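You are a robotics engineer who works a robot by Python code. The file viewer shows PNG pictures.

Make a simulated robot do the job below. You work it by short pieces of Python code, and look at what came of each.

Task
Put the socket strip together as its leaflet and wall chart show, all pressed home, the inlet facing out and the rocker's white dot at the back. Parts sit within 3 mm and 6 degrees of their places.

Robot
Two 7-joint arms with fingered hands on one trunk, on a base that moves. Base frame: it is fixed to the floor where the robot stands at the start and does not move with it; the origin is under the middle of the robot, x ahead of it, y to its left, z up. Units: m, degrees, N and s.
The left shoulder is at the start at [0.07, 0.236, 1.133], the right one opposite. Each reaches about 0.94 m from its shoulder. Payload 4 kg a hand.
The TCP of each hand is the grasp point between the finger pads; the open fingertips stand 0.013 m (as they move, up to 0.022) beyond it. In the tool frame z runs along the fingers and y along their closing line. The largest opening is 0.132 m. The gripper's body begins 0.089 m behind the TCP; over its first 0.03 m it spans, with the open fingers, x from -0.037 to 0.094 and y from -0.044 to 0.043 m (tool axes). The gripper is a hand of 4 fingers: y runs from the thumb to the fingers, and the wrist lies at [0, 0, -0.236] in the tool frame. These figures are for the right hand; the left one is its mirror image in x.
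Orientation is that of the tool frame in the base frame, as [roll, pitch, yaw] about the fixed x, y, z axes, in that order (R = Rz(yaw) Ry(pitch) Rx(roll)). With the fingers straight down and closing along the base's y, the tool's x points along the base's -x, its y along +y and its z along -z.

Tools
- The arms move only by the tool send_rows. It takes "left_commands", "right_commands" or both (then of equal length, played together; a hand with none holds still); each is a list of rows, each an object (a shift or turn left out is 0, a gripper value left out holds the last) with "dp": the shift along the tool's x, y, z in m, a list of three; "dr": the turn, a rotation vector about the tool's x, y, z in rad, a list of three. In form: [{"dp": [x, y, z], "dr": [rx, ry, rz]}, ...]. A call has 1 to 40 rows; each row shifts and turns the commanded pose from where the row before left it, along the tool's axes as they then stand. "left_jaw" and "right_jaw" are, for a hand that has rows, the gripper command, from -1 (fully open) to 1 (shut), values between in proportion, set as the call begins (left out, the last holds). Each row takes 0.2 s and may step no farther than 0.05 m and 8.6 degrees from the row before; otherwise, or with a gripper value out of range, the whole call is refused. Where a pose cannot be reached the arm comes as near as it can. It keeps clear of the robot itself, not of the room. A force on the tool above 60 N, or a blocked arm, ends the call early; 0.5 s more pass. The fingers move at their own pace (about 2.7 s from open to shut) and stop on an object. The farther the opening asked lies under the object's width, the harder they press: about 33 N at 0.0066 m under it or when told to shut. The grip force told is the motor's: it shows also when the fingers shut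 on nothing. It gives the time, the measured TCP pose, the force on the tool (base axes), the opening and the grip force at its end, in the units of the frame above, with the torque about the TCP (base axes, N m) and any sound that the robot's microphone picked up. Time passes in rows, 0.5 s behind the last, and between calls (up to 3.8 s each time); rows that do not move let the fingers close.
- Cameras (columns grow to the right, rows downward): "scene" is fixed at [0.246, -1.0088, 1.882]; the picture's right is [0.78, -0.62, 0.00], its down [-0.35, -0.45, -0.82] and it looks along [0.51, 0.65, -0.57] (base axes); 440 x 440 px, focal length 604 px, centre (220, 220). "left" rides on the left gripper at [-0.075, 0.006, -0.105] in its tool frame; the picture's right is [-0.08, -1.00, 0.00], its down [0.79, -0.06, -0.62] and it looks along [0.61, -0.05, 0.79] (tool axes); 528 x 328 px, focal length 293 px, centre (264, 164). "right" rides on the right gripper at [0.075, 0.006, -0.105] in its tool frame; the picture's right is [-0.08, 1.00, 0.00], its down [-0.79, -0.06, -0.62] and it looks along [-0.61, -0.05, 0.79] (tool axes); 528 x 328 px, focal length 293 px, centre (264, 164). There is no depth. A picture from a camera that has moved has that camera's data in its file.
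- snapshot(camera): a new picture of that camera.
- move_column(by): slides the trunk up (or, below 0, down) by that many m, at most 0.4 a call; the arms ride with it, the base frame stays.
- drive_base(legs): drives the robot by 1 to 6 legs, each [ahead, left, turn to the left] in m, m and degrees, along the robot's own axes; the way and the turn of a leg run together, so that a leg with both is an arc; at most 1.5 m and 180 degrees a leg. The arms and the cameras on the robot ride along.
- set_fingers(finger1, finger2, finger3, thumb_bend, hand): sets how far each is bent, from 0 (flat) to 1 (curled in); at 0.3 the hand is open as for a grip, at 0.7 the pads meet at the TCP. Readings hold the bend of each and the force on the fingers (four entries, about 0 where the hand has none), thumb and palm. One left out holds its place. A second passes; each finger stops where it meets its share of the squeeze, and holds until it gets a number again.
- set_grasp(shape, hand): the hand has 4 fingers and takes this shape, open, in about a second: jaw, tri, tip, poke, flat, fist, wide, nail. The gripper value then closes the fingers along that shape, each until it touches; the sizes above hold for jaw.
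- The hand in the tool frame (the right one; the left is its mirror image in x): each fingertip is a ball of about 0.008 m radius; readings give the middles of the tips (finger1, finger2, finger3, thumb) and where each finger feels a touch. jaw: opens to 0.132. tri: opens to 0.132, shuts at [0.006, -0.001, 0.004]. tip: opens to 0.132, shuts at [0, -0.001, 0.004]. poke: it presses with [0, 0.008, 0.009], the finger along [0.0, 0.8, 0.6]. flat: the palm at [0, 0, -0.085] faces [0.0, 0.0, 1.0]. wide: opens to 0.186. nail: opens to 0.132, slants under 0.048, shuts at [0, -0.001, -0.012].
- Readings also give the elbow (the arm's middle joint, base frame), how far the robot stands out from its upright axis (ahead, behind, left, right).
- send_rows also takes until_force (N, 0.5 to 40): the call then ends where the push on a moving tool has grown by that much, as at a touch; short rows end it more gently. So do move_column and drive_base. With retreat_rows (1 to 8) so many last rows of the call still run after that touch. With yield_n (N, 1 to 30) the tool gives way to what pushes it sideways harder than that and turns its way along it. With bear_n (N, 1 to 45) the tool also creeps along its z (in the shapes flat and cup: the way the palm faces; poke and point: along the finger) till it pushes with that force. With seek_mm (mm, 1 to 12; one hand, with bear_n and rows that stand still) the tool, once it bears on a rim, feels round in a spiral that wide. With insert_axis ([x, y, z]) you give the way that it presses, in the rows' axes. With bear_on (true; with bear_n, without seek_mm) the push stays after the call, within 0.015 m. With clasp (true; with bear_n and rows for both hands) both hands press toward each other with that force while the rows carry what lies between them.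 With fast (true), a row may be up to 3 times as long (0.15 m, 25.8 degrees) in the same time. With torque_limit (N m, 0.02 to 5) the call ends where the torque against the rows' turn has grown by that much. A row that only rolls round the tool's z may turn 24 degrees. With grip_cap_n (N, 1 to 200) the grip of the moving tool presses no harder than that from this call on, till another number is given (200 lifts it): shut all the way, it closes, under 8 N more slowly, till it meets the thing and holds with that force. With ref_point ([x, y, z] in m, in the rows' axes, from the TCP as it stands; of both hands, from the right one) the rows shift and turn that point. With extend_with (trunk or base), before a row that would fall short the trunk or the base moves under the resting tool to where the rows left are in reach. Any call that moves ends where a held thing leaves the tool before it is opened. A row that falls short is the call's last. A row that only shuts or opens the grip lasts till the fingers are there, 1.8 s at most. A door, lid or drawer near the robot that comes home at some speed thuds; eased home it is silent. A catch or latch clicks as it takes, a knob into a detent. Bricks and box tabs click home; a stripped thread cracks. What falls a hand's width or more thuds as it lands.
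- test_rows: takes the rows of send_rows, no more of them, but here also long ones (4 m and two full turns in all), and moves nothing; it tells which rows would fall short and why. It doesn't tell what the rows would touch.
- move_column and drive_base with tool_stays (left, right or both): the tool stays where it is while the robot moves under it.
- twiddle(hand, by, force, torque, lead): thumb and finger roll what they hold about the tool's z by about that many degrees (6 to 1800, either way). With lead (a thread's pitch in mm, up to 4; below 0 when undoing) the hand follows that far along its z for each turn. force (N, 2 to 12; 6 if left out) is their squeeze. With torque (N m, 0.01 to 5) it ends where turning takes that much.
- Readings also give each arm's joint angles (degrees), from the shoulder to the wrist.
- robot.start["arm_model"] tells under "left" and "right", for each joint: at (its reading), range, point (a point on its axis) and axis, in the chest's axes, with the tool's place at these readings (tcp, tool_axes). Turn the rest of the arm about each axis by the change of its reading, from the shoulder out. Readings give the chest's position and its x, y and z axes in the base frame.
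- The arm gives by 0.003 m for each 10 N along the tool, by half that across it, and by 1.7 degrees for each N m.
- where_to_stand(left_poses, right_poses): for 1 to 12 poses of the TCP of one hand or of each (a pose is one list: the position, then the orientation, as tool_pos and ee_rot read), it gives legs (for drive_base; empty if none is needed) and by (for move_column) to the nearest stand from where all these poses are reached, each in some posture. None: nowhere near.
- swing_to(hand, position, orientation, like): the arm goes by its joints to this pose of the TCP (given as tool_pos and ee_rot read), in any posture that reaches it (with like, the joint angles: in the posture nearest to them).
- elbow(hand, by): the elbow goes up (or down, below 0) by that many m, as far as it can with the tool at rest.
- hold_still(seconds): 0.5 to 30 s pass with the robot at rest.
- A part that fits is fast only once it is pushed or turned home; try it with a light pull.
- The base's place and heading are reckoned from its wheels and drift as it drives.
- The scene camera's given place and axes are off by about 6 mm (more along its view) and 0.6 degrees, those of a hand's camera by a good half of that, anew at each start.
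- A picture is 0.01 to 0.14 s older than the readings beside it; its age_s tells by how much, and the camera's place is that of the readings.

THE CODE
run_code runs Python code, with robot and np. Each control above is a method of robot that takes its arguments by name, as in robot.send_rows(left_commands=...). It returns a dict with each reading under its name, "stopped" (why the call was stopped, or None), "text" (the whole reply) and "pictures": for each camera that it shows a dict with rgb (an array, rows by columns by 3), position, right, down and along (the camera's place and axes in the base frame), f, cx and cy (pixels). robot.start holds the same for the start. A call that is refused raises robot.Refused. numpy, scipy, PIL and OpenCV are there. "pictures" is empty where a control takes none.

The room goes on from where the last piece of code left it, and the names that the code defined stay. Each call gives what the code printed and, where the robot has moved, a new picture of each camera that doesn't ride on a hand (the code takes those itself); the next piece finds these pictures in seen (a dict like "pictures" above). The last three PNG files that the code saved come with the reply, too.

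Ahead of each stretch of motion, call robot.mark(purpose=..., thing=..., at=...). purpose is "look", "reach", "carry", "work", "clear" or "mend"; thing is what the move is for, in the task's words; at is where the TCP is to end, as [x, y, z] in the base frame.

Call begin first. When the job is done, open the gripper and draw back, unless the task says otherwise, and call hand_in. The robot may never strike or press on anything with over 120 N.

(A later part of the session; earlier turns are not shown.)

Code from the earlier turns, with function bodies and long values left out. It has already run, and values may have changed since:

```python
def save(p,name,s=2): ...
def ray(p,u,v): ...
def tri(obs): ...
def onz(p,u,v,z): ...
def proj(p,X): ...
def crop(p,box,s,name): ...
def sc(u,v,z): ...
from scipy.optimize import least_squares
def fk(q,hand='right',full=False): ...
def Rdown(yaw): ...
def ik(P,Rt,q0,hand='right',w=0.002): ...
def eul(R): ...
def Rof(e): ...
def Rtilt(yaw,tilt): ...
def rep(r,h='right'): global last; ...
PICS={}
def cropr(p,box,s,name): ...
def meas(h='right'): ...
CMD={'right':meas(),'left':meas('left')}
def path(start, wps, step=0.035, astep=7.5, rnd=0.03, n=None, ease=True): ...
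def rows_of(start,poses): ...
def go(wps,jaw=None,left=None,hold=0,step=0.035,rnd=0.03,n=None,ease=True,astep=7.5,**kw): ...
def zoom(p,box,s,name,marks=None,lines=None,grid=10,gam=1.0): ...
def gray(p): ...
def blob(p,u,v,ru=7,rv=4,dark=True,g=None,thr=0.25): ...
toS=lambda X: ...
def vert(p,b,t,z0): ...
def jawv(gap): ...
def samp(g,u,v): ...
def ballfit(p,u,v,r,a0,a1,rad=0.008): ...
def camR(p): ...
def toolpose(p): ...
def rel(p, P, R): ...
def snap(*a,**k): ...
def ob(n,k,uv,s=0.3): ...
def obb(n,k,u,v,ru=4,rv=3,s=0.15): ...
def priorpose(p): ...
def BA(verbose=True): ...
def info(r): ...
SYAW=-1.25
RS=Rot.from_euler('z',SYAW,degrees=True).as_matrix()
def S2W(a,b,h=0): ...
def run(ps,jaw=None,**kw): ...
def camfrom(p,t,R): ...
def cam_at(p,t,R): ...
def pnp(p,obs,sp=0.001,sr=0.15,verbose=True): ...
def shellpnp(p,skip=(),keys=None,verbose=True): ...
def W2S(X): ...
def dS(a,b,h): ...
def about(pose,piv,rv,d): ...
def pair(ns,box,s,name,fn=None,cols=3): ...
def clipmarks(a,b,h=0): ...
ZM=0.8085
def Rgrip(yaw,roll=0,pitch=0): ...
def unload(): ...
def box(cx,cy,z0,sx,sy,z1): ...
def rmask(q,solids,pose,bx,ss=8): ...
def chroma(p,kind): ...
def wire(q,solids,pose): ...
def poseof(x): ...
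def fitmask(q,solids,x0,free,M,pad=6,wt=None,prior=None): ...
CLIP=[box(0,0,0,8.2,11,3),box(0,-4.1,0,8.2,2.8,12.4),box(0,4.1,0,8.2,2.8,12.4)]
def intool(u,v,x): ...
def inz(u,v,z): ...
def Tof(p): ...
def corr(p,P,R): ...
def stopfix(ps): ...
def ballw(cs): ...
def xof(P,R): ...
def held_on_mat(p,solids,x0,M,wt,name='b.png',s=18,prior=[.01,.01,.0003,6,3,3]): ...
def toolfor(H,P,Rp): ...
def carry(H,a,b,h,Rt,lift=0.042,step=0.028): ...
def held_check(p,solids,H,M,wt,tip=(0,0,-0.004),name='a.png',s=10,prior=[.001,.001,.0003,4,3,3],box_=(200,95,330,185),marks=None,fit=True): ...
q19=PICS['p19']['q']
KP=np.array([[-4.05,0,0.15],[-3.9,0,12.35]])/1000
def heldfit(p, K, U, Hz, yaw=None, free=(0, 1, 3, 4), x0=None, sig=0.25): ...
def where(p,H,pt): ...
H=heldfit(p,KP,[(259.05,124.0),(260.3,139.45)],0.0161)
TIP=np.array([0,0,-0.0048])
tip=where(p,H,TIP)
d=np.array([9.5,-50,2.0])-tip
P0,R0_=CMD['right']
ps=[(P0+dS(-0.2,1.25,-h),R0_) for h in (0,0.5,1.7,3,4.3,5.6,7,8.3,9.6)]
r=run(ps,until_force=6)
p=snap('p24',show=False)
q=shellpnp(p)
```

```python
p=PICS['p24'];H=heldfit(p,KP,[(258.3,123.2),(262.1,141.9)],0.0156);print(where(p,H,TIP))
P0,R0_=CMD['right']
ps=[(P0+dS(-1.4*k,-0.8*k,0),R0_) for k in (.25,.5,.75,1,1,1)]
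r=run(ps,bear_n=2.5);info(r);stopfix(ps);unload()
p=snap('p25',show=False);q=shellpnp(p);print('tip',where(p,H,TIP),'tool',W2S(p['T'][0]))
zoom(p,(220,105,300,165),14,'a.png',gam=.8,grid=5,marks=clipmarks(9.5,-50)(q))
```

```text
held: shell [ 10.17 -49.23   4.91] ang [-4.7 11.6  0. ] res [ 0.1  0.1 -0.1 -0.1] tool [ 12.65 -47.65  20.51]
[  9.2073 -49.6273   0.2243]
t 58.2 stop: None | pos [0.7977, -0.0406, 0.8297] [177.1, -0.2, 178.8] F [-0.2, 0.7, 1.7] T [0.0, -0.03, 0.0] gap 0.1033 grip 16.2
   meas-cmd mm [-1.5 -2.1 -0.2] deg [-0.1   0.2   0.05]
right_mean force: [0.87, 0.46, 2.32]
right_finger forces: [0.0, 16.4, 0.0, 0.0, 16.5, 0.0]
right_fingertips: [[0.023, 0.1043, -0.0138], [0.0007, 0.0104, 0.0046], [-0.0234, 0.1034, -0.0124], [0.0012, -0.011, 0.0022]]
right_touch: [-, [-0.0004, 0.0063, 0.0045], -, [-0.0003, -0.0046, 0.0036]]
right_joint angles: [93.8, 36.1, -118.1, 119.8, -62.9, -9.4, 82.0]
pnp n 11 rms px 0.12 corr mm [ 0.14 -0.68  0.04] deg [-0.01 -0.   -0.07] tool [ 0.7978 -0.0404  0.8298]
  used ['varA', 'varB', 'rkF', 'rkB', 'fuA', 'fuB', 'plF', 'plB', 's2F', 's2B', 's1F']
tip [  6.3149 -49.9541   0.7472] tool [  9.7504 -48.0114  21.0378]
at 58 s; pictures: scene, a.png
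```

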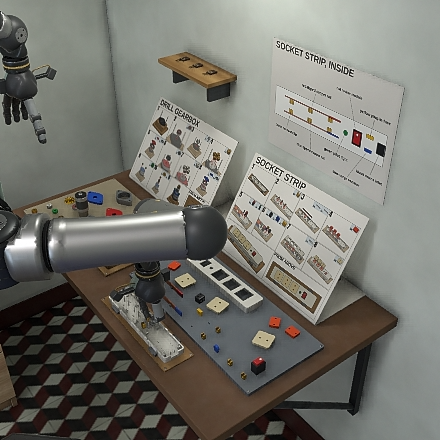

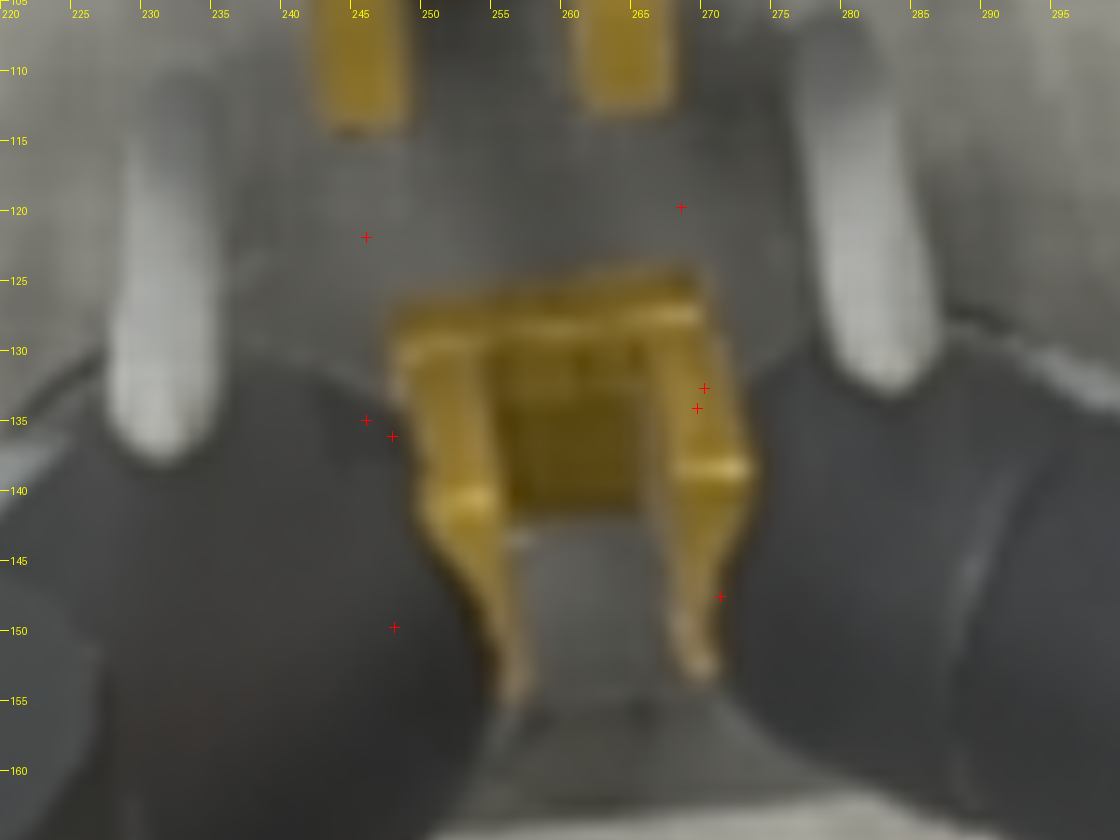

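```python
p=PICS['p25']
for hz in (0.0156,0.016,0.0165):
    H=heldfit(p,KP,[(258.9,125.6),(262,139.45)],hz);print(where(p,H,TIP))
pair(['p23','p24','p25'],(240,112,282,160),15,'a.png',lambda q:[proj(q,S2W(9.5+i*.65,-50+j*3.15)) for i in(-1,1) for j in(-1,1)])
p=PICS['p21'];q=p['q'];zoom(p,(250,100,272,114),50,'b.png',grid=2,marks=[proj(q,S2W(9.5+i*.65,-50+j*3.15)) for i in(-1,1) for j in(-1,1)])
```

```text
held: shell [  9.11 -49.43   5.44] ang [-4.2 -0.6  0. ] res [ 0. -0. -0.  0.] tool [  9.75 -48.01  21.04]
[  9.1582 -49.7826   0.6512]
held: shell [  9.34 -49.43   5.04] ang [-4.3 -0.5  0. ] res [ 0. -0. -0.  0.] tool [  9.75 -48.01  21.04]
[  9.3756 -49.7901   0.2512]
held: shell [  9.62 -49.44   4.54] ang [-4.3 -0.3  0. ] res [ 0. -0. -0.  0.] tool [  9.75 -48.01  21.04]
[  9.6473 -49.7994  -0.2488]
at 58 s; pictures: a.png, b.png
```

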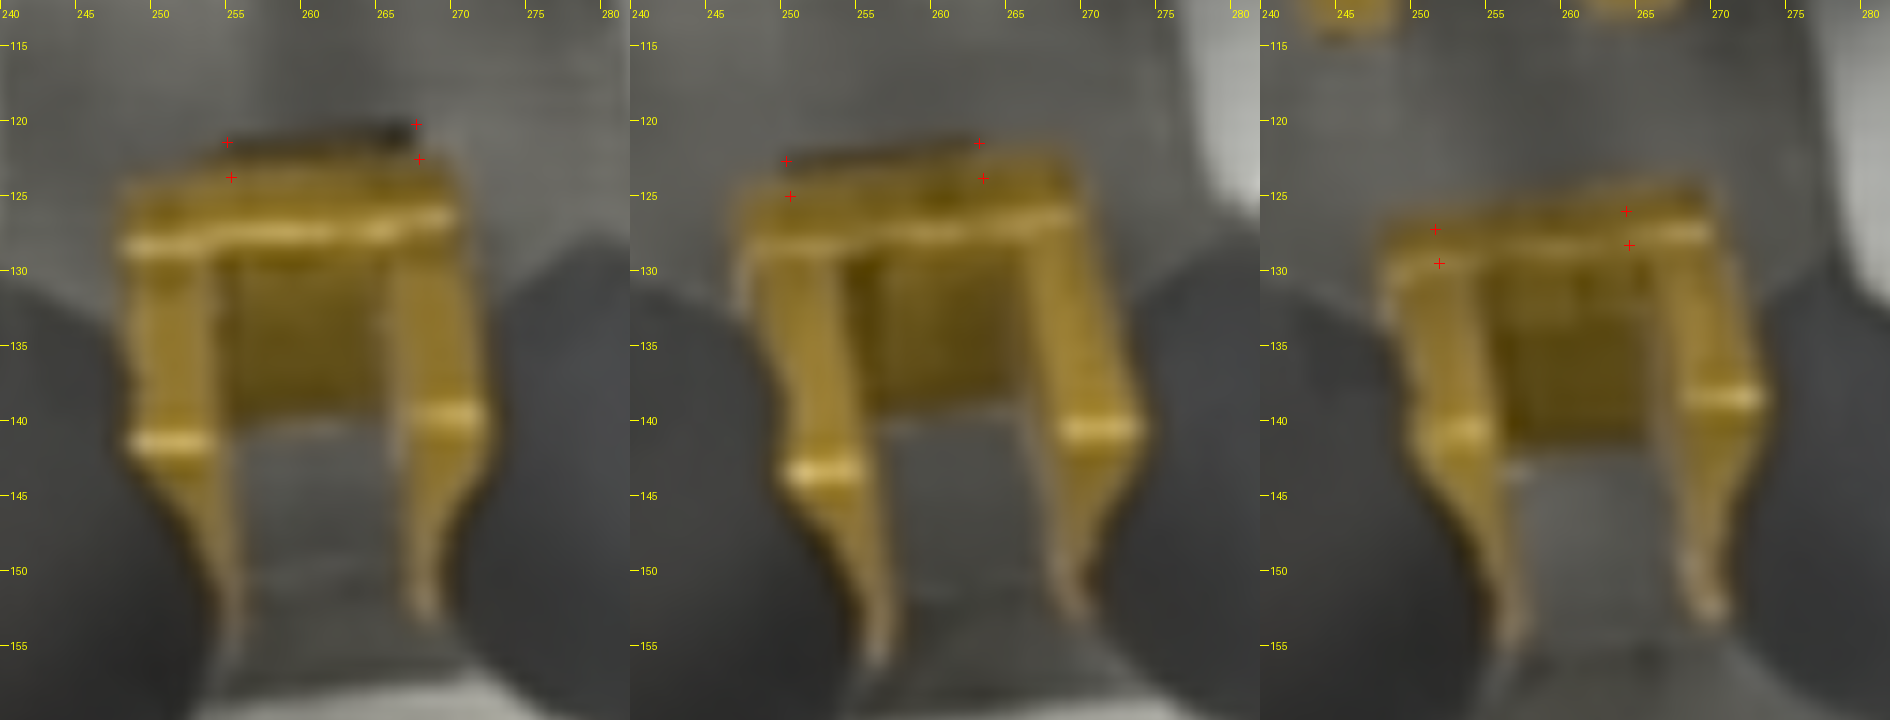

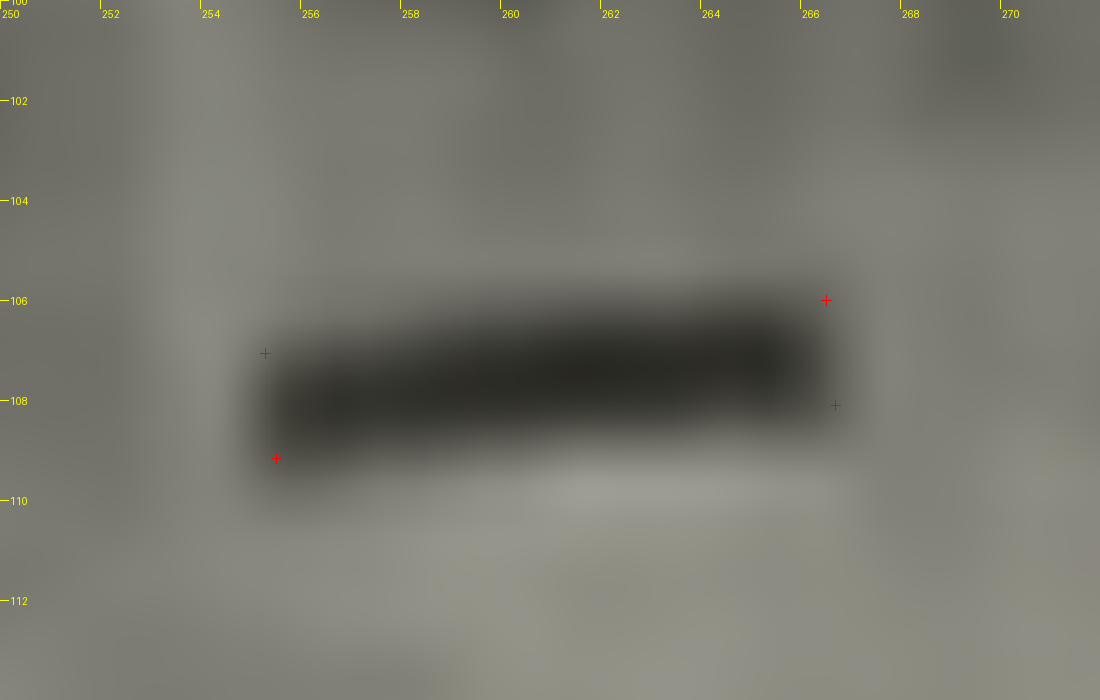

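```python
H=heldfit(PICS['p25'],KP,[(258.9,125.6),(262,139.45)],0.016)
P0,R0_=CMD['right']
ps=[(P0+dS(0.2*k,-1.4*k,0),R0_) for k in (.2,.4,.6,.8,1,1,1)]
r=run(ps,bear_n=3);info(r);stopfix(ps);unload()
p=snap('p26',show=False);q=shellpnp(p);print('tip',where(p,H,TIP),'tool',W2S(p['T'][0]))
zoom(p,(235,108,285,162),18,'a.png',gam=.8,grid=5,marks=clipmarks(9.5,-50)(q))
```

```text
held: shell [  9.34 -49.43   5.04] ang [-4.3 -0.5  0. ] res [ 0. -0. -0.  0.] tool [  9.75 -48.01  21.04]
t 59.9 stop: None | pos [0.7979, -0.0412, 0.8288] [177.0, -0.2, 178.7] F [0.8, 2.2, 3.8] T [0.06, 0.0, 0.0] gap 0.1033 grip 16.4
   meas-cmd mm [-1.5 -1.3 -0.4] deg [ 0.    0.2  -0.05]
right_mean force: [0.87, 1.71, 2.61]
right_finger forces: [0.0, 17.4, 0.1, 0.0, 15.3, 0.1]
right_fingertips: [[0.023, 0.1043, -0.0138], [0.0007, 0.0104, 0.0046], [-0.0234, 0.1034, -0.0124], [0.0012, -0.011, 0.0022]]
right_touch: [-, [0.0003, 0.006, 0.0036], -, [-0.0005, -0.0048, 0.0034]]
right_joint angles: [93.8, 36.4, -118.1, 119.8, -62.7, -9.5, 81.7]
pnp n 11 rms px 0.17 corr mm [-0.06 -0.55  0.2 ] deg [-0.06  0.01 -0.08] tool [ 0.7981 -0.0412  0.8298]
  used ['varA', 'varB', 'rkF', 'rkB', 'fuA', 'fuB', 'plF', 'plB', 's2F', 's2B', 's1F']
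tip [  9.7254 -50.5661   0.1609] tool [ 10.0916 -48.817   20.9502]
at 60 s; pictures: scene, a.png
```

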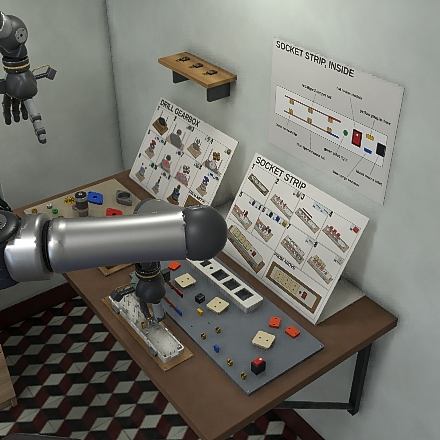

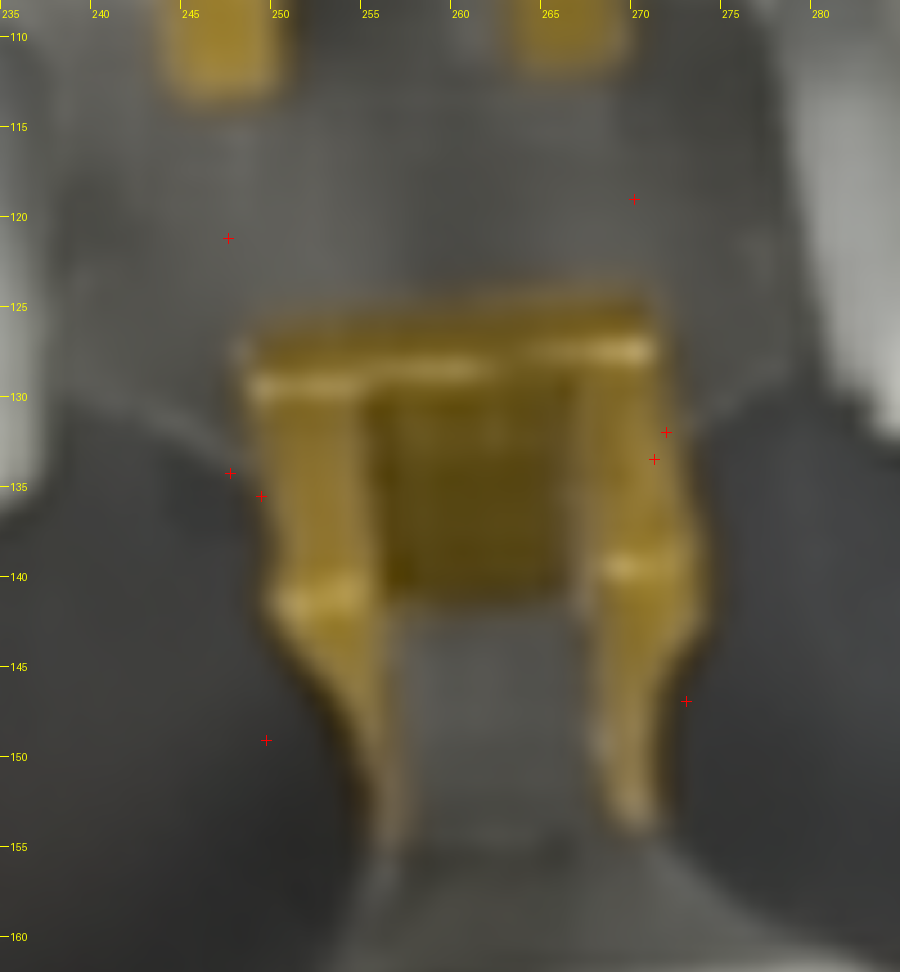

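```python
H=heldfit(PICS['p26'],KP,[(260,125.3),(261.85,140.4)],0.016);print(where(PICS['p26'],H,TIP))
P0,R0_=CMD['right']
ps=[(P0+dS(-0.3,0,0),R0_)]*5
r=run(ps,bear_n=8);info(r);stopfix(ps);unload()
p=snap('p27',show=False);q=shellpnp(p);print('tip',where(p,H,TIP),'tool',W2S(p['T'][0]))
zoom(p,(235,108,285,162),18,'a.png',gam=.8,grid=5,marks=clipmarks(9.5,-50)(q))
```

```text
held: shell [  9.48 -49.69   4.95] ang [-1.3  2.1  0. ] res [ 0.  0. -0. -0.] tool [ 10.09 -48.82  20.95]
[  9.3057 -49.7934   0.1545]
t 61.1 stop: None | pos [0.7975, -0.0409, 0.828] [177.2, 0.1, 178.7] F [1.1, 1.7, 6.7] T [0.05, 0.01, -0.02] gap 0.1034 grip 16.7
   meas-cmd mm [-1.6 -1.   0.3] deg [-0.2  -0.1  -0.05]
right_mean force: [1.02, 1.06, 6.21]
right_finger forces: [0.0, 17.4, 0.1, 0.0, 16.6, 0.0]
right_fingertips: [[0.023, 0.1043, -0.0138], [0.0007, 0.0104, 0.0046], [-0.0234, 0.1034, -0.0124], [0.0012, -0.011, 0.0022]]
right_touch: [-, [0.0008, 0.0057, 0.0039], -, [0.0004, -0.005, 0.0031]]
right_joint angles: [93.6, 36.3, -118.1, 119.7, -62.7, -9.7, 81.7]
pnp n 11 rms px 0.13 corr mm [ 0.15 -0.13  0.14] deg [ 0.    0.03 -0.1 ] tool [ 0.7979 -0.0411  0.8283]
  used ['varA', 'varB', 'rkF', 'rkB', 'fuA', 'fuB', 'plF', 'plB', 's2F', 's2B', 's1F']
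tip [  9.1522 -49.7232  -1.2741] tool [  9.8856 -48.7328  19.5229]
at 61 s; pictures: scene, a.png
```

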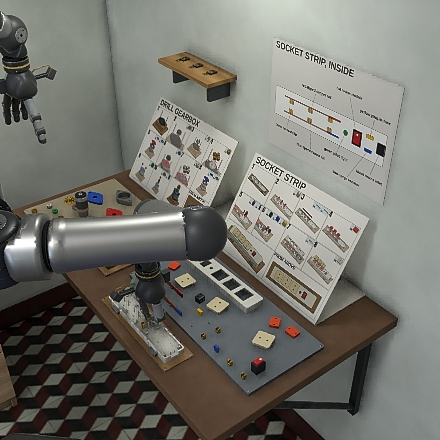

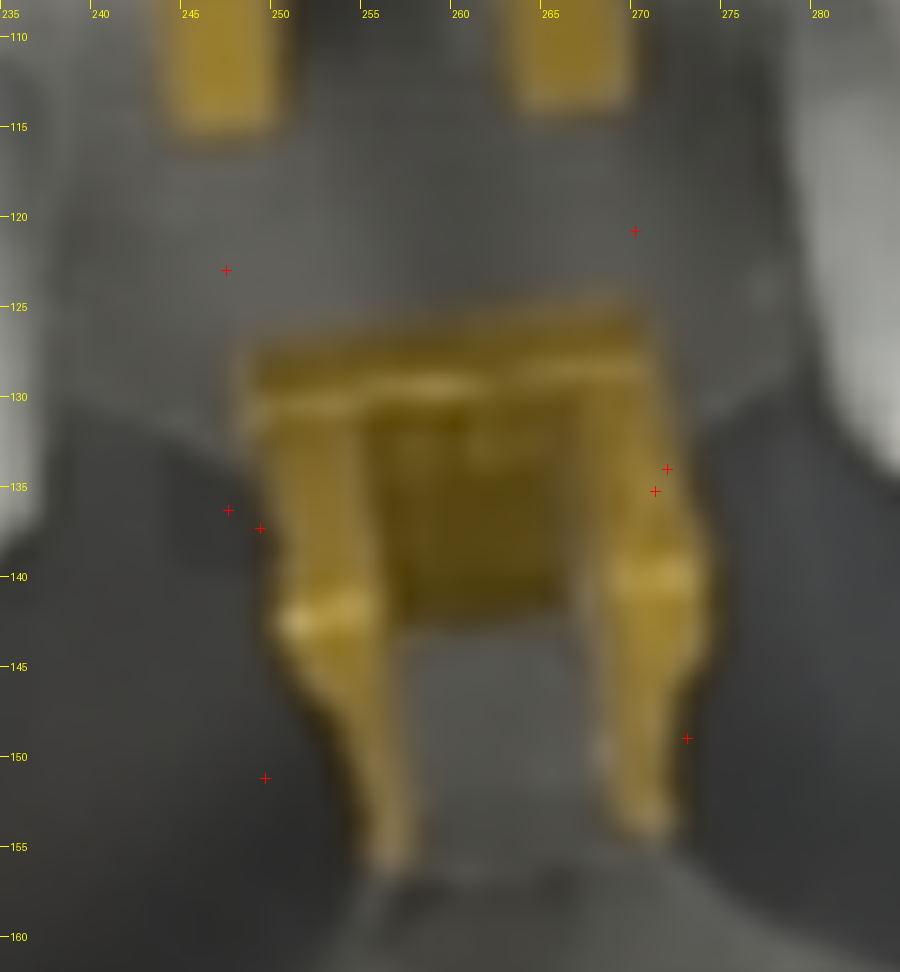

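```python
P0,R0_=CMD['right']
ps=[(P0+dS(0,0,0),R0_)]*5
r=run(ps,bear_n=13);info(r);stopfix(ps);unload()
p=snap('p28',show=False);q=shellpnp(p);print('tip',where(p,H,TIP),'tool',W2S(p['T'][0]))
zoom(p,(235,108,285,162),18,'a.png',gam=.8,grid=5,marks=clipmarks(9.5,-50)(q))
```

```text
t 62.3 stop: None | pos [0.7981, -0.0417, 0.8245] [177.1, 0.0, 178.6] F [0.6, 0.0, 13.0] T [-0.07, 0.02, 0.0] gap 0.103 grip 21.7
   meas-cmd mm [-1.  -1.8 -1.5] deg [-0.1   0.   -0.15]
right_mean force: [1.14, 0.26, 9.55]
right_finger forces: [0.0, 18.4, 0.0, 0.1, 24.3, 0.0]
right_fingertips: [[0.023, 0.1043, -0.0138], [0.0007, 0.0104, 0.0046], [-0.0234, 0.1034, -0.0124], [0.0012, -0.011, 0.0022]]
right_touch: [-, [-0.0004, 0.0063, 0.0034], -, [-0.0004, -0.0071, 0.0044]]
right_joint angles: [93.2, 36.0, -118.2, 119.2, -62.6, -9.9, 81.6]
heard: snap
pnp n 11 rms px 0.15 corr mm [ 0.05 -0.15 -0.05] deg [-0.04  0.03 -0.07] tool [ 0.798  -0.0415  0.8255]
  used ['varA', 'varB', 'rkF', 'rkB', 'fuA', 'fuB', 'plF', 'plB', 's2F', 's2B', 's1F']
tip [  9.2456 -50.0915  -4.1127] tool [ 10.0102 -49.0461  16.6804]
at 62 s; pictures: scene, a.png
```

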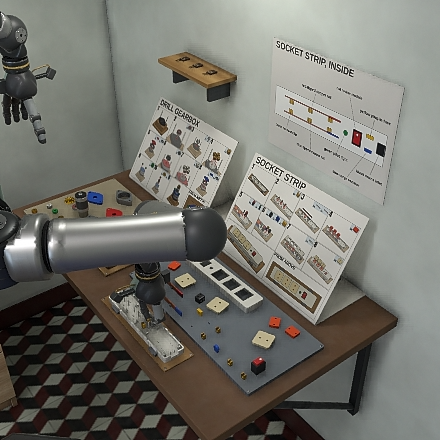

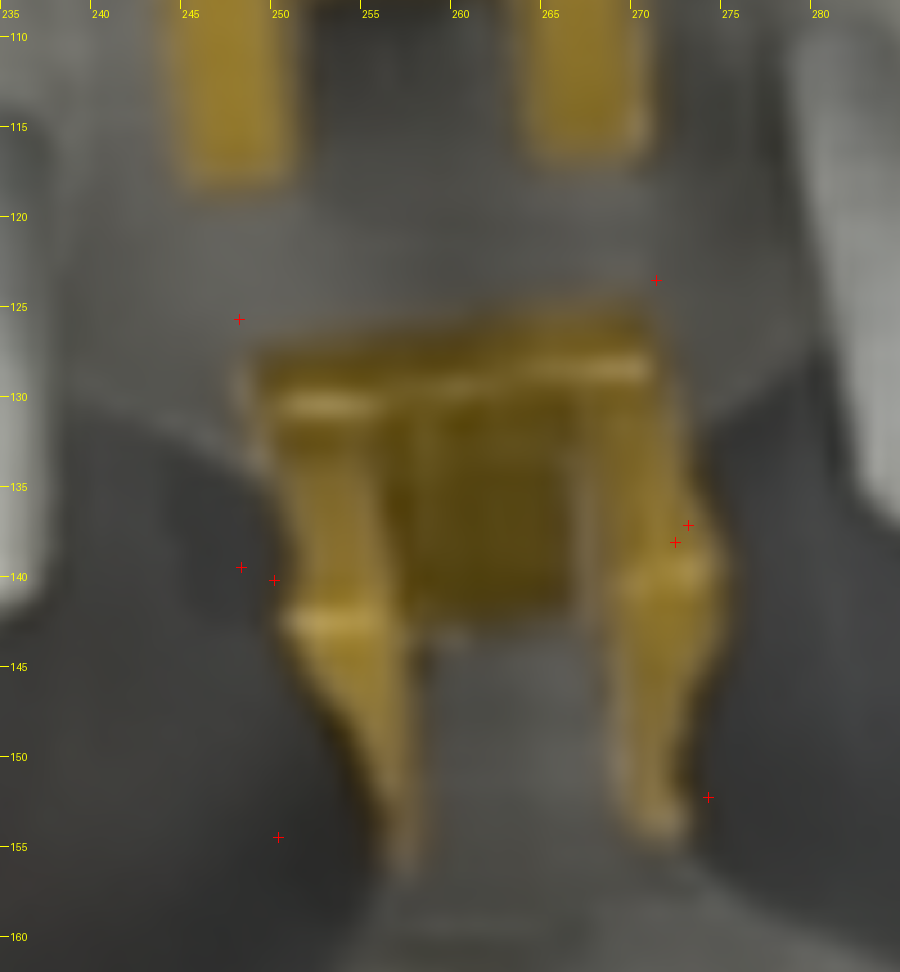

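```python
robot.mark(purpose='clear',thing='brass contact clip',at=list(S2W(10.5,-48.7,30)))
P0,R0_=CMD['right'];z=meas()[0][2]
ps=[((P0[0],P0[1],z+0.0003),R0_)]*2+[((P0[0],P0[1],z+h/1000),R0_) for h in (3,8,13)]
ps=[(np.array(a),b) for a,b in ps]
r=run(ps,jaw=jawv(0.016));info(r)
p=snap('p29',show=False);q=shellpnp(p);print('tool',W2S(p['T'][0]))
zoom(p,(225,75,305,155),14,'a.png',gam=.8,grid=5,marks=clipmarks(9.5,-50)(q)+clipmarks(-9.5,-50)(q))
for a in (-9.5,9.5):
    x,e,bx=fitmask(q,CLIP,[*S2W(a,-50),0,0,SYAW],[2,3],chroma(p,'gold'),pad=2);print(W2S(x[:3]),x[3:],e)
```

```text
t 63.8 stop: None | pos [0.7973, -0.0422, 0.838] [177.1, -0.2, 178.7] F [-0.8, -0.6, -0.2] T [-0.02, 0.01, -0.01] gap 0.0149 grip 0.0
   meas-cmd mm [-1.8 -2.3  0.5] deg [-0.1   0.2  -0.05]
right_finger forces: [0.0, 0.0, 0.0, 0.0, 0.1, 0.0]
right_fingertips: [[0.0233, 0.1024, -0.0128], [0.0001, 0.0154, 0.0054], [-0.0232, 0.1031, -0.0133], [-0.0005, -0.0164, 0.0032]]
right_joint angles: [94.6, 36.8, -117.2, 120.6, -63.9, -8.6, 82.4]
pnp n 11 rms px 0.14 corr mm [ 0.63 -0.06  0.46] deg [-0.03 -0.01 -0.09] tool [ 0.798  -0.0419  0.8387]
  used ['varA', 'varB', 'rkF', 'rkB', 'fuA', 'fuB', 'plF', 'plB', 's2F', 's2B', 's1F']
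tool [  9.9394 -49.5014  29.9158]
[ -9.5    -50.       1.0467] [ 0.2411  0.     -1.25  ] 0.08986083418130875
[  9.5    -50.       0.8123] [-1.6051  0.     -1.25  ] 0.07659003138542175
at 64 s; pictures: scene, a.png
```

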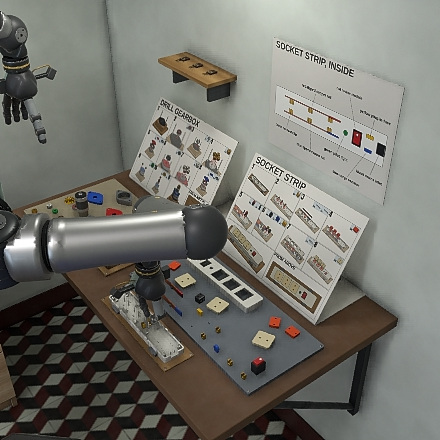

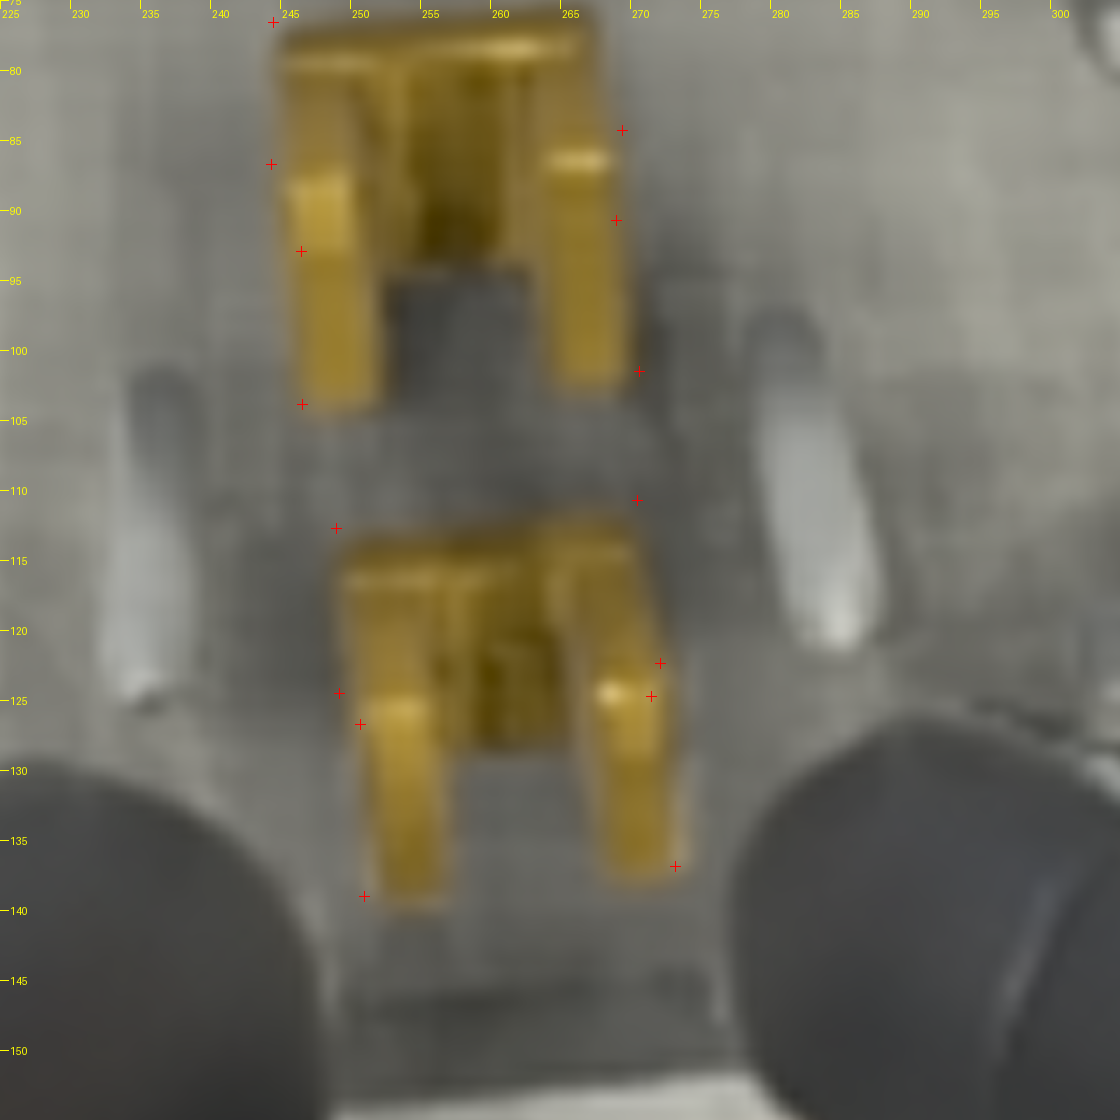

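```python
OFF=np.array([0.0015,0.002,0.0])  # tracked aim minus where the tool ends up
def fly(P,R,jaw=None,zsafe=0.868,step=0.03,down=0.02,**kw):
    P0,R0_=CMD['right'];P=np.array(P)+OFF;zs=max(zsafe,P[2]+down)
    w=[((P0[0],P0[1],zs),R0_)] if P0[2]<zs-0.004 else []
    ps=path(CMD['right'],w+[((P[0],P[1],zs),R),(P,R)],step=step,rnd=0.014);ps+=[ps[-1]]
    r=run(ps,jaw=jaw,**kw);info(r);return r
def seeclip(name,c):
    p=snap(name,2);p['T']=priorpose(p);q=p['q']=cam_at(p,*p['T'])
    x,e,bx=fitmask(q,CLIP,[*c,ZM,0,0,-1.3],[0,1,5],chroma(p,'gold'),pad=3,prior=[.01,.01,3]);print('clip',x,round(e,3),'tool-clip mm',(p['T'][0]-x[:3])*1000)
    zoom(p,(bx[0]-12,bx[1]-5,bx[2]+12,bx[3]+12),12,'a.png',lines=wire(q,CLIP,poseof(x)),gam=.8,grid=5);return x
robot.mark(purpose='reach',thing='brass contact clip',at=[0.8706,-0.161,0.8245])
fly([0.8726-0.002,-0.1625+0.001,0.843],Rgrip(-1.3,2),jaw=jawv(0.019))
x=seeclip('p30',(0.8726,-0.1625))
```

```text
t 66.0 stop: None | pos [0.869, -0.1609, 0.8444] [177.9, -0.1, 178.7] F [0.6, 0.1, -0.5] T [0.01, 0.01, -0.01] gap 0.018 grip 0.0
   meas-cmd mm [-3.1 -1.4  1.4] deg [ 0.1  0.1 -0. ]
right_finger forces: [0.0, 0.1, 0.0, 0.0, 0.0, 0.0]
right_fingertips: [[0.0233, 0.1024, -0.0128], [0.0004, 0.0167, 0.0053], [-0.0232, 0.1031, -0.0133], [-0.0001, -0.0191, 0.0034]]
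right_joint angles: [98.2, 49.4, -120.1, 108.1, -63.8, -1.0, 58.4]
clip [ 0.8731 -0.1633  0.8085  0.      0.     -1.3287] 0.102 tool-clip mm [-3.471   2.0234 35.6132]
at 66 s; pictures: scene, p30.png, a.png
```

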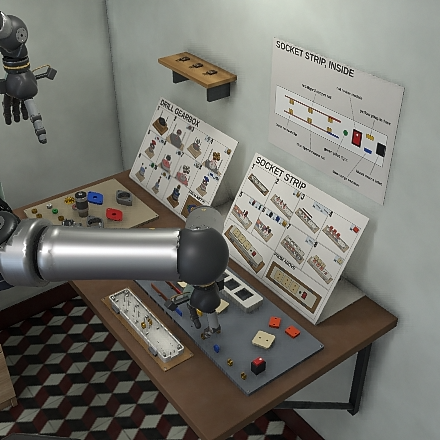

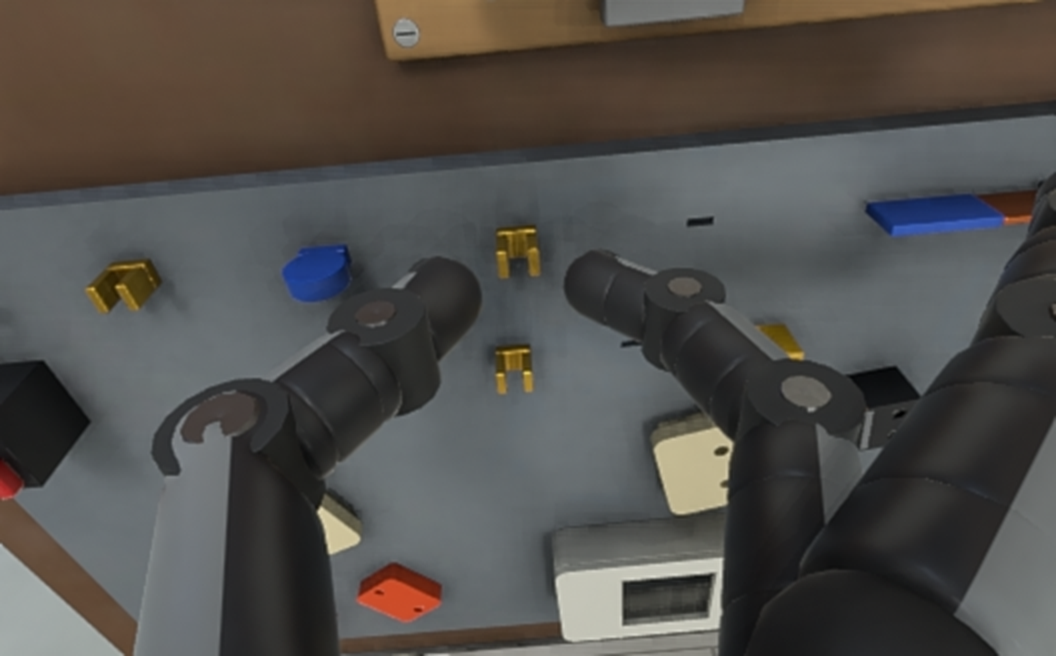

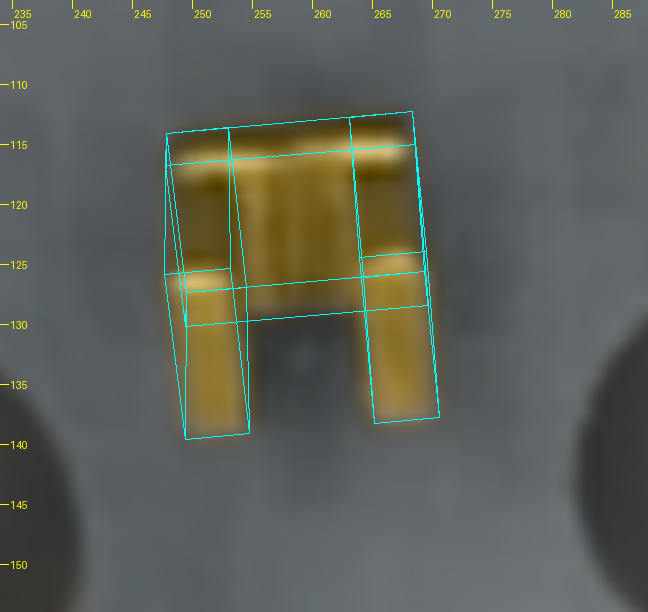

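```python
def descend(p,P,R=None,guard=8,first=0.15,step=0.005,jaw=None,**kw):
    t,tR=Tof(p);T1=corr(p,P,tR if R is None else R);P0=CMD['right'][0];dz=T1[0][2]-P0[2]
    n=max(2,int(np.ceil(abs(dz)/step)));ks=[first]+list(first+(1-first)*(1-(1-np.arange(1,n+1)/n)**1.5))
    ps=[(np.array([T1[0][0],T1[0][1],P0[2]+dz*k]),T1[1]) for k in ks]
    r=run(ps,until_force=guard,jaw=jaw,**kw);info(r)
    if r['stopped']: stopfix(ps)
    return r
def pinch(f=0.76,t=0.74):
    r=rep(robot.set_fingers(finger1=0,finger2=f,finger3=0,thumb_bend=t,hand='right'));info(r);print(r['right_bend']);return r
descend(PICS['p30'],[x[0]-0.0023,x[1]+0.002,0.8243],grip_cap_n=20)
p=snap('p31',show=False);p['T']=priorpose(p);q=p['q']=cam_at(p,*p['T'])
x,e,bx=fitmask(q,CLIP,x,[0,1],chroma(p,'gold'),pad=2);print('tool-clip mm',(p['T'][0]-x[:3])*1000)
d=(p['T'][0]-x[:3])*1000
if abs(d[0]+2.1)<0.9 and abs(d[1]-1.3)<1.3:
    pinch();p=snap('p32',show=False);p['T']=priorpose(p);p['q']=cam_at(p,*p['T']);pair(['p31','p32'],(235,112,285,165),16,'a.png')
```

```text
t 67.5 stop: None | pos [0.8709, -0.1618, 0.8255] [177.9, 0.0, 178.8] F [-0.7, -1.5, 5.7] T [-0.14, -0.02, -0.05] gap 0.0187 grip 0.1
   meas-cmd mm [-2.4 -2.3  2.3] deg [ 0.1 -0.   0.1]
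right_finger forces: [0.0, 0.0, 0.1, 0.0, 5.4, 0.0]
right_fingertips: [[0.0233, 0.1024, -0.0128], [0.0004, 0.0167, 0.0053], [-0.0232, 0.1031, -0.0133], [-0.0001, -0.0191, 0.0034]]
right_touch: [-, -, -, [-0.0014, -0.0208, 0.015]]
right_joint angles: [96.9, 48.1, -122.0, 106.1, -61.1, -1.8, 57.7]
tool-clip mm [-1.5451  0.6456 17.0205]
t 68.5 stop: None | pos [0.8724, -0.1622, 0.8247] [178.1, -0.1, 178.7] F [-0.3, -1.5, 3.9] T [-0.07, 0.02, -0.04] gap 0.1048 grip 8.6
right_mean force: [-0.29, -1.12, 4.32]
right_finger forces: [0.1, 6.7, 0.0, 0.0, 11.2, 0.0]
right_fingertips: [[0.0231, 0.103, -0.0136], [-0.0003, 0.0105, 0.0032], [-0.0234, 0.1048, -0.0148], [-0.0001, -0.0135, 0.0025]]
right_touch: [-, [-0.0002, 0.0051, 0.0043], -, [-0.0002, -0.0084, 0.0074]]
right_joint angles: [96.8, 47.9, -122.0, 106.1, -61.2, -2.0, 57.8]
[0.0, 0.69, 0.0, 0.68]
at 68 s; pictures: scene, a.png
```

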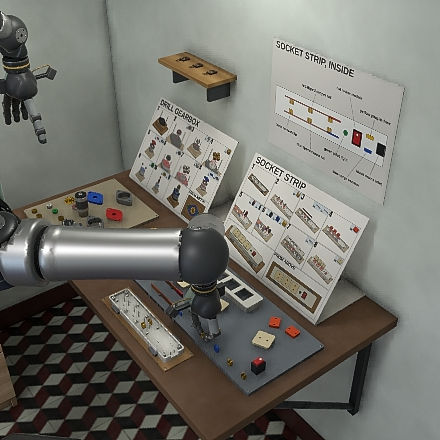

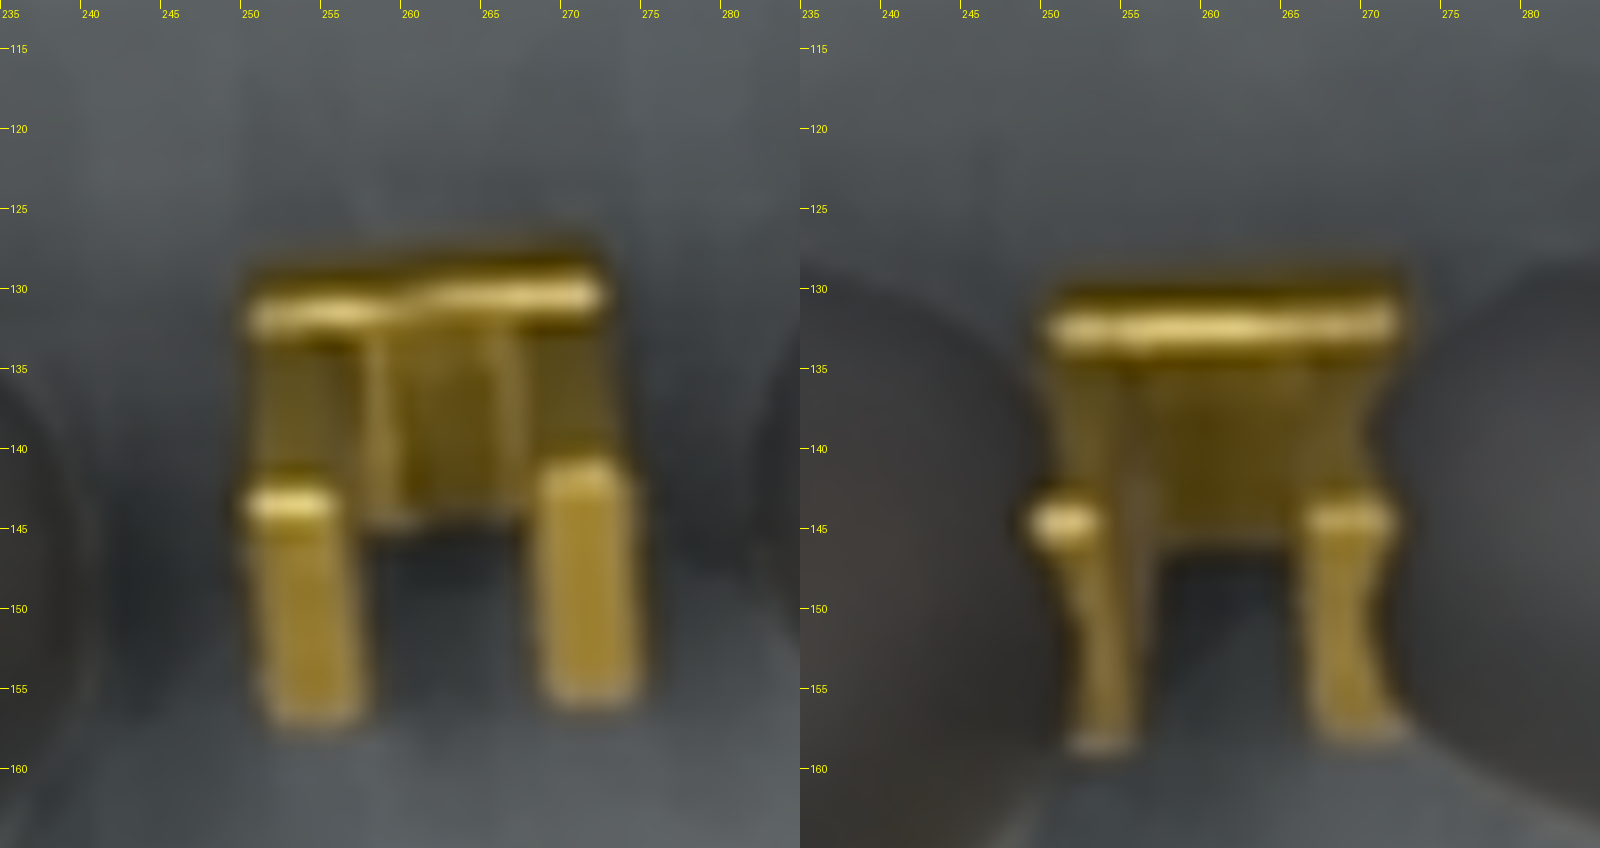

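```python
P0,R0_=CMD['right']
r=run([(P0+[0,0,0.0006],R0_)]*3,jaw=jawv(0.005),grip_cap_n=200);info(r);print(r['right_bend'])
p=snap('p33',show=False);p['T']=priorpose(p);p['q']=cam_at(p,*p['T']);pair(['p32','p33'],(235,112,285,165),16,'a.png');print(p['T'][0])
```

```text
t 69.8 stop: None | pos [0.8719, -0.1624, 0.8249] [178.0, -0.2, 178.7] F [0.0, -0.7, 0.1] T [-0.03, 0.04, 0.0] gap 0.0103 grip 27.1
   meas-cmd mm [-1.4 -2.9  1.1] deg [ 0.   0.2 -0. ]
right_mean force: [-0.11, -0.01, 0.13]
right_finger forces: [0.1, 24.5, 0.0, 0.0, 24.5, 0.0]
right_fingertips: [[0.0218, 0.083, 0.0011], [0.0001, 0.0109, 0.0039], [-0.0227, 0.0896, -0.0005], [0.0001, -0.0104, 0.002]]
right_touch: [-, [-0.0001, 0.0068, 0.0027], -, [0.0001, -0.004, 0.0028]]
right_joint angles: [96.9, 48.2, -122.0, 106.2, -61.1, -1.8, 57.7]
[0.21, 0.69, 0.14, 0.68]
[ 0.8716 -0.1618  0.825 ]
at 70 s; pictures: scene, a.png
```

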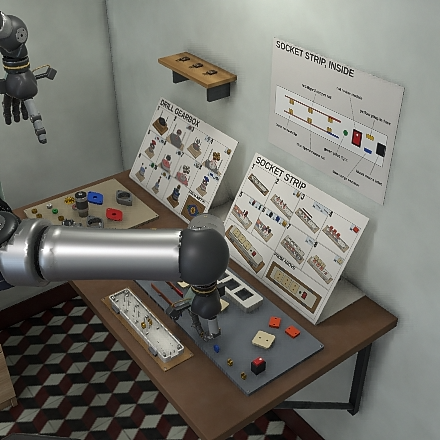

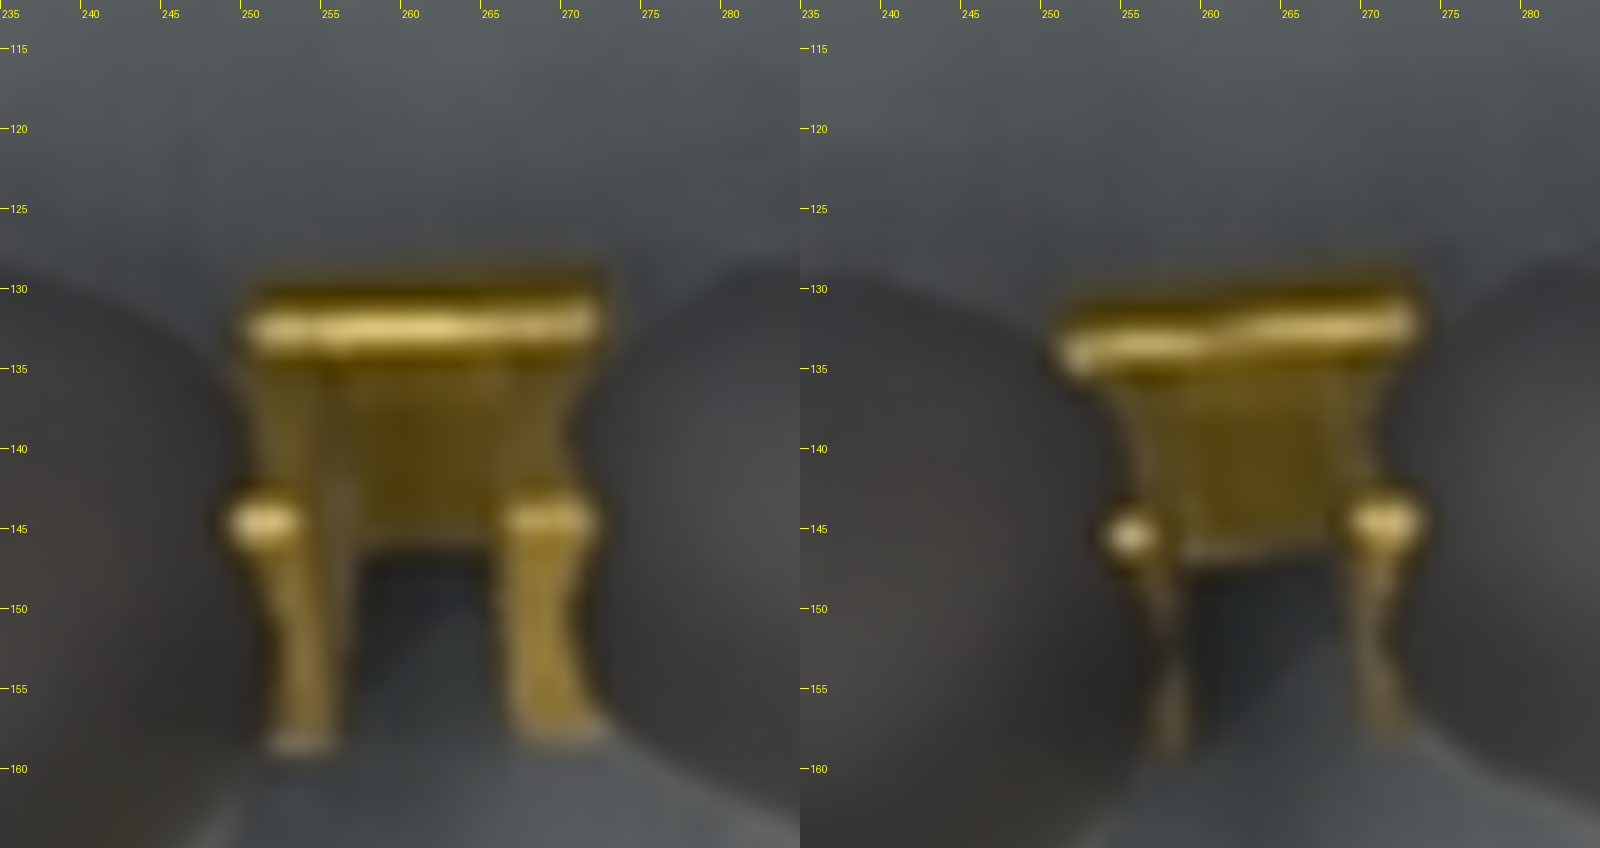

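```python
p=PICS['p33'];Hz=0.0163
H=heldfit(p,KP,[(262.4,129.8),(263.6,145)],Hz);print(H[0])
def carry(H,a,b,h,Rt,lift=0.042,step=0.03,down=0.018,spare=True):
    P0,R0_=CMD['right'];Pt=S2W(a,b,h)-Rt@H[0]+OFF
    ps=[(P0+[0,0,0.003],R0_),(P0+[0,0,0.009],R0_)];zs=max(Pt[2]+down,P0[2]+lift)
    ps+=path(ps[-1],[((P0[0],P0[1],zs),R0_),((Pt[0],Pt[1],zs),Rt),(Pt,Rt)],step=step,rnd=0.015)
    r=run(ps);info(r)
    if spare: r=rep(robot.set_fingers(finger1=0,finger3=0,hand='right'));info(r)
    return r
robot.mark(purpose='carry',thing='brass contact clip',at=list(S2W(-11.8,0,16)))
carry(H,-9.5,0,25,Rgrip(SYAW,2))
p=snap('p34',show=False);q=shellpnp(p);print('tip',where(p,H,TIP))
zoom(p,(238,102,288,162),18,'a.png',gam=.8,grid=5,marks=list(proj(q,p['T'][0]+(H[0]+KP@H[1].T)@p['T'][1].T)))
```

```text
held: shell [  88.32 -167.97   -0.05] ang [-0.6  1.9  0. ] res [ 0.  0. -0. -0.] tool [  86.17 -167.76   16.25]
[-0.0022 -0.0008  0.0163]
t 72.8 stop: None | pos [0.7773, 0.0084, 0.8505] [178.1, -0.1, 178.6] F [0.6, 0.9, -0.5] T [0.02, -0.02, -0.01] gap 0.0103 grip 26.5
   meas-cmd mm [-1.6 -1.9  0.4] deg [-0.1   0.1  -0.15]
right_finger forces: [0.0, 23.8, 0.1, 0.0, 23.8, 0.1]
right_fingertips: [[0.0228, 0.0771, 0.0028], [0.0001, 0.0109, 0.0039], [-0.0227, 0.0896, -0.0005], [0.0, -0.0112, 0.0015]]
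right_touch: [-, [-0.0002, 0.0054, 0.0027], -, [0.0002, -0.004, 0.0018]]
right_joint angles: [94.6, 27.9, -114.3, 122.3, -66.9, -8.3, 93.4]
t 73.9 stop: None | pos [0.7776, 0.0085, 0.8517] [178.2, 0.0, 178.7] F [0.7, 0.3, 0.7] T [-0.01, -0.01, -0.02] gap 0.1026 grip 23.3
right_mean force: [0.03, -0.01, 0.0]
right_finger forces: [0.1, 23.8, 0.0, 0.1, 23.8, 0.0]
right_fingertips: [[0.0228, 0.1041, -0.0127], [0.0001, 0.0109, 0.0039], [-0.0224, 0.0992, -0.0086], [0.0, -0.0112, 0.0015]]
right_touch: [-, [0.0002, 0.006, 0.0034], -, [-0.0004, -0.0045, 0.0025]]
right_joint angles: [94.6, 28.0, -114.4, 122.2, -66.8, -8.3, 93.2]
pnp n 9 rms px 0.09 corr mm [ 0.2   0.02 -0.38] deg [ 0.15  0.04 -0.02] tool [0.7781 0.0084 0.851 ]
  used ['varB', 'rkF', 'rkB', 'fuA', 'fuB', 'plF', 'plB', 's2F', 's1F']
tip [-9.0427  0.1204 21.0816]
at 74 s; pictures: scene, a.png
```

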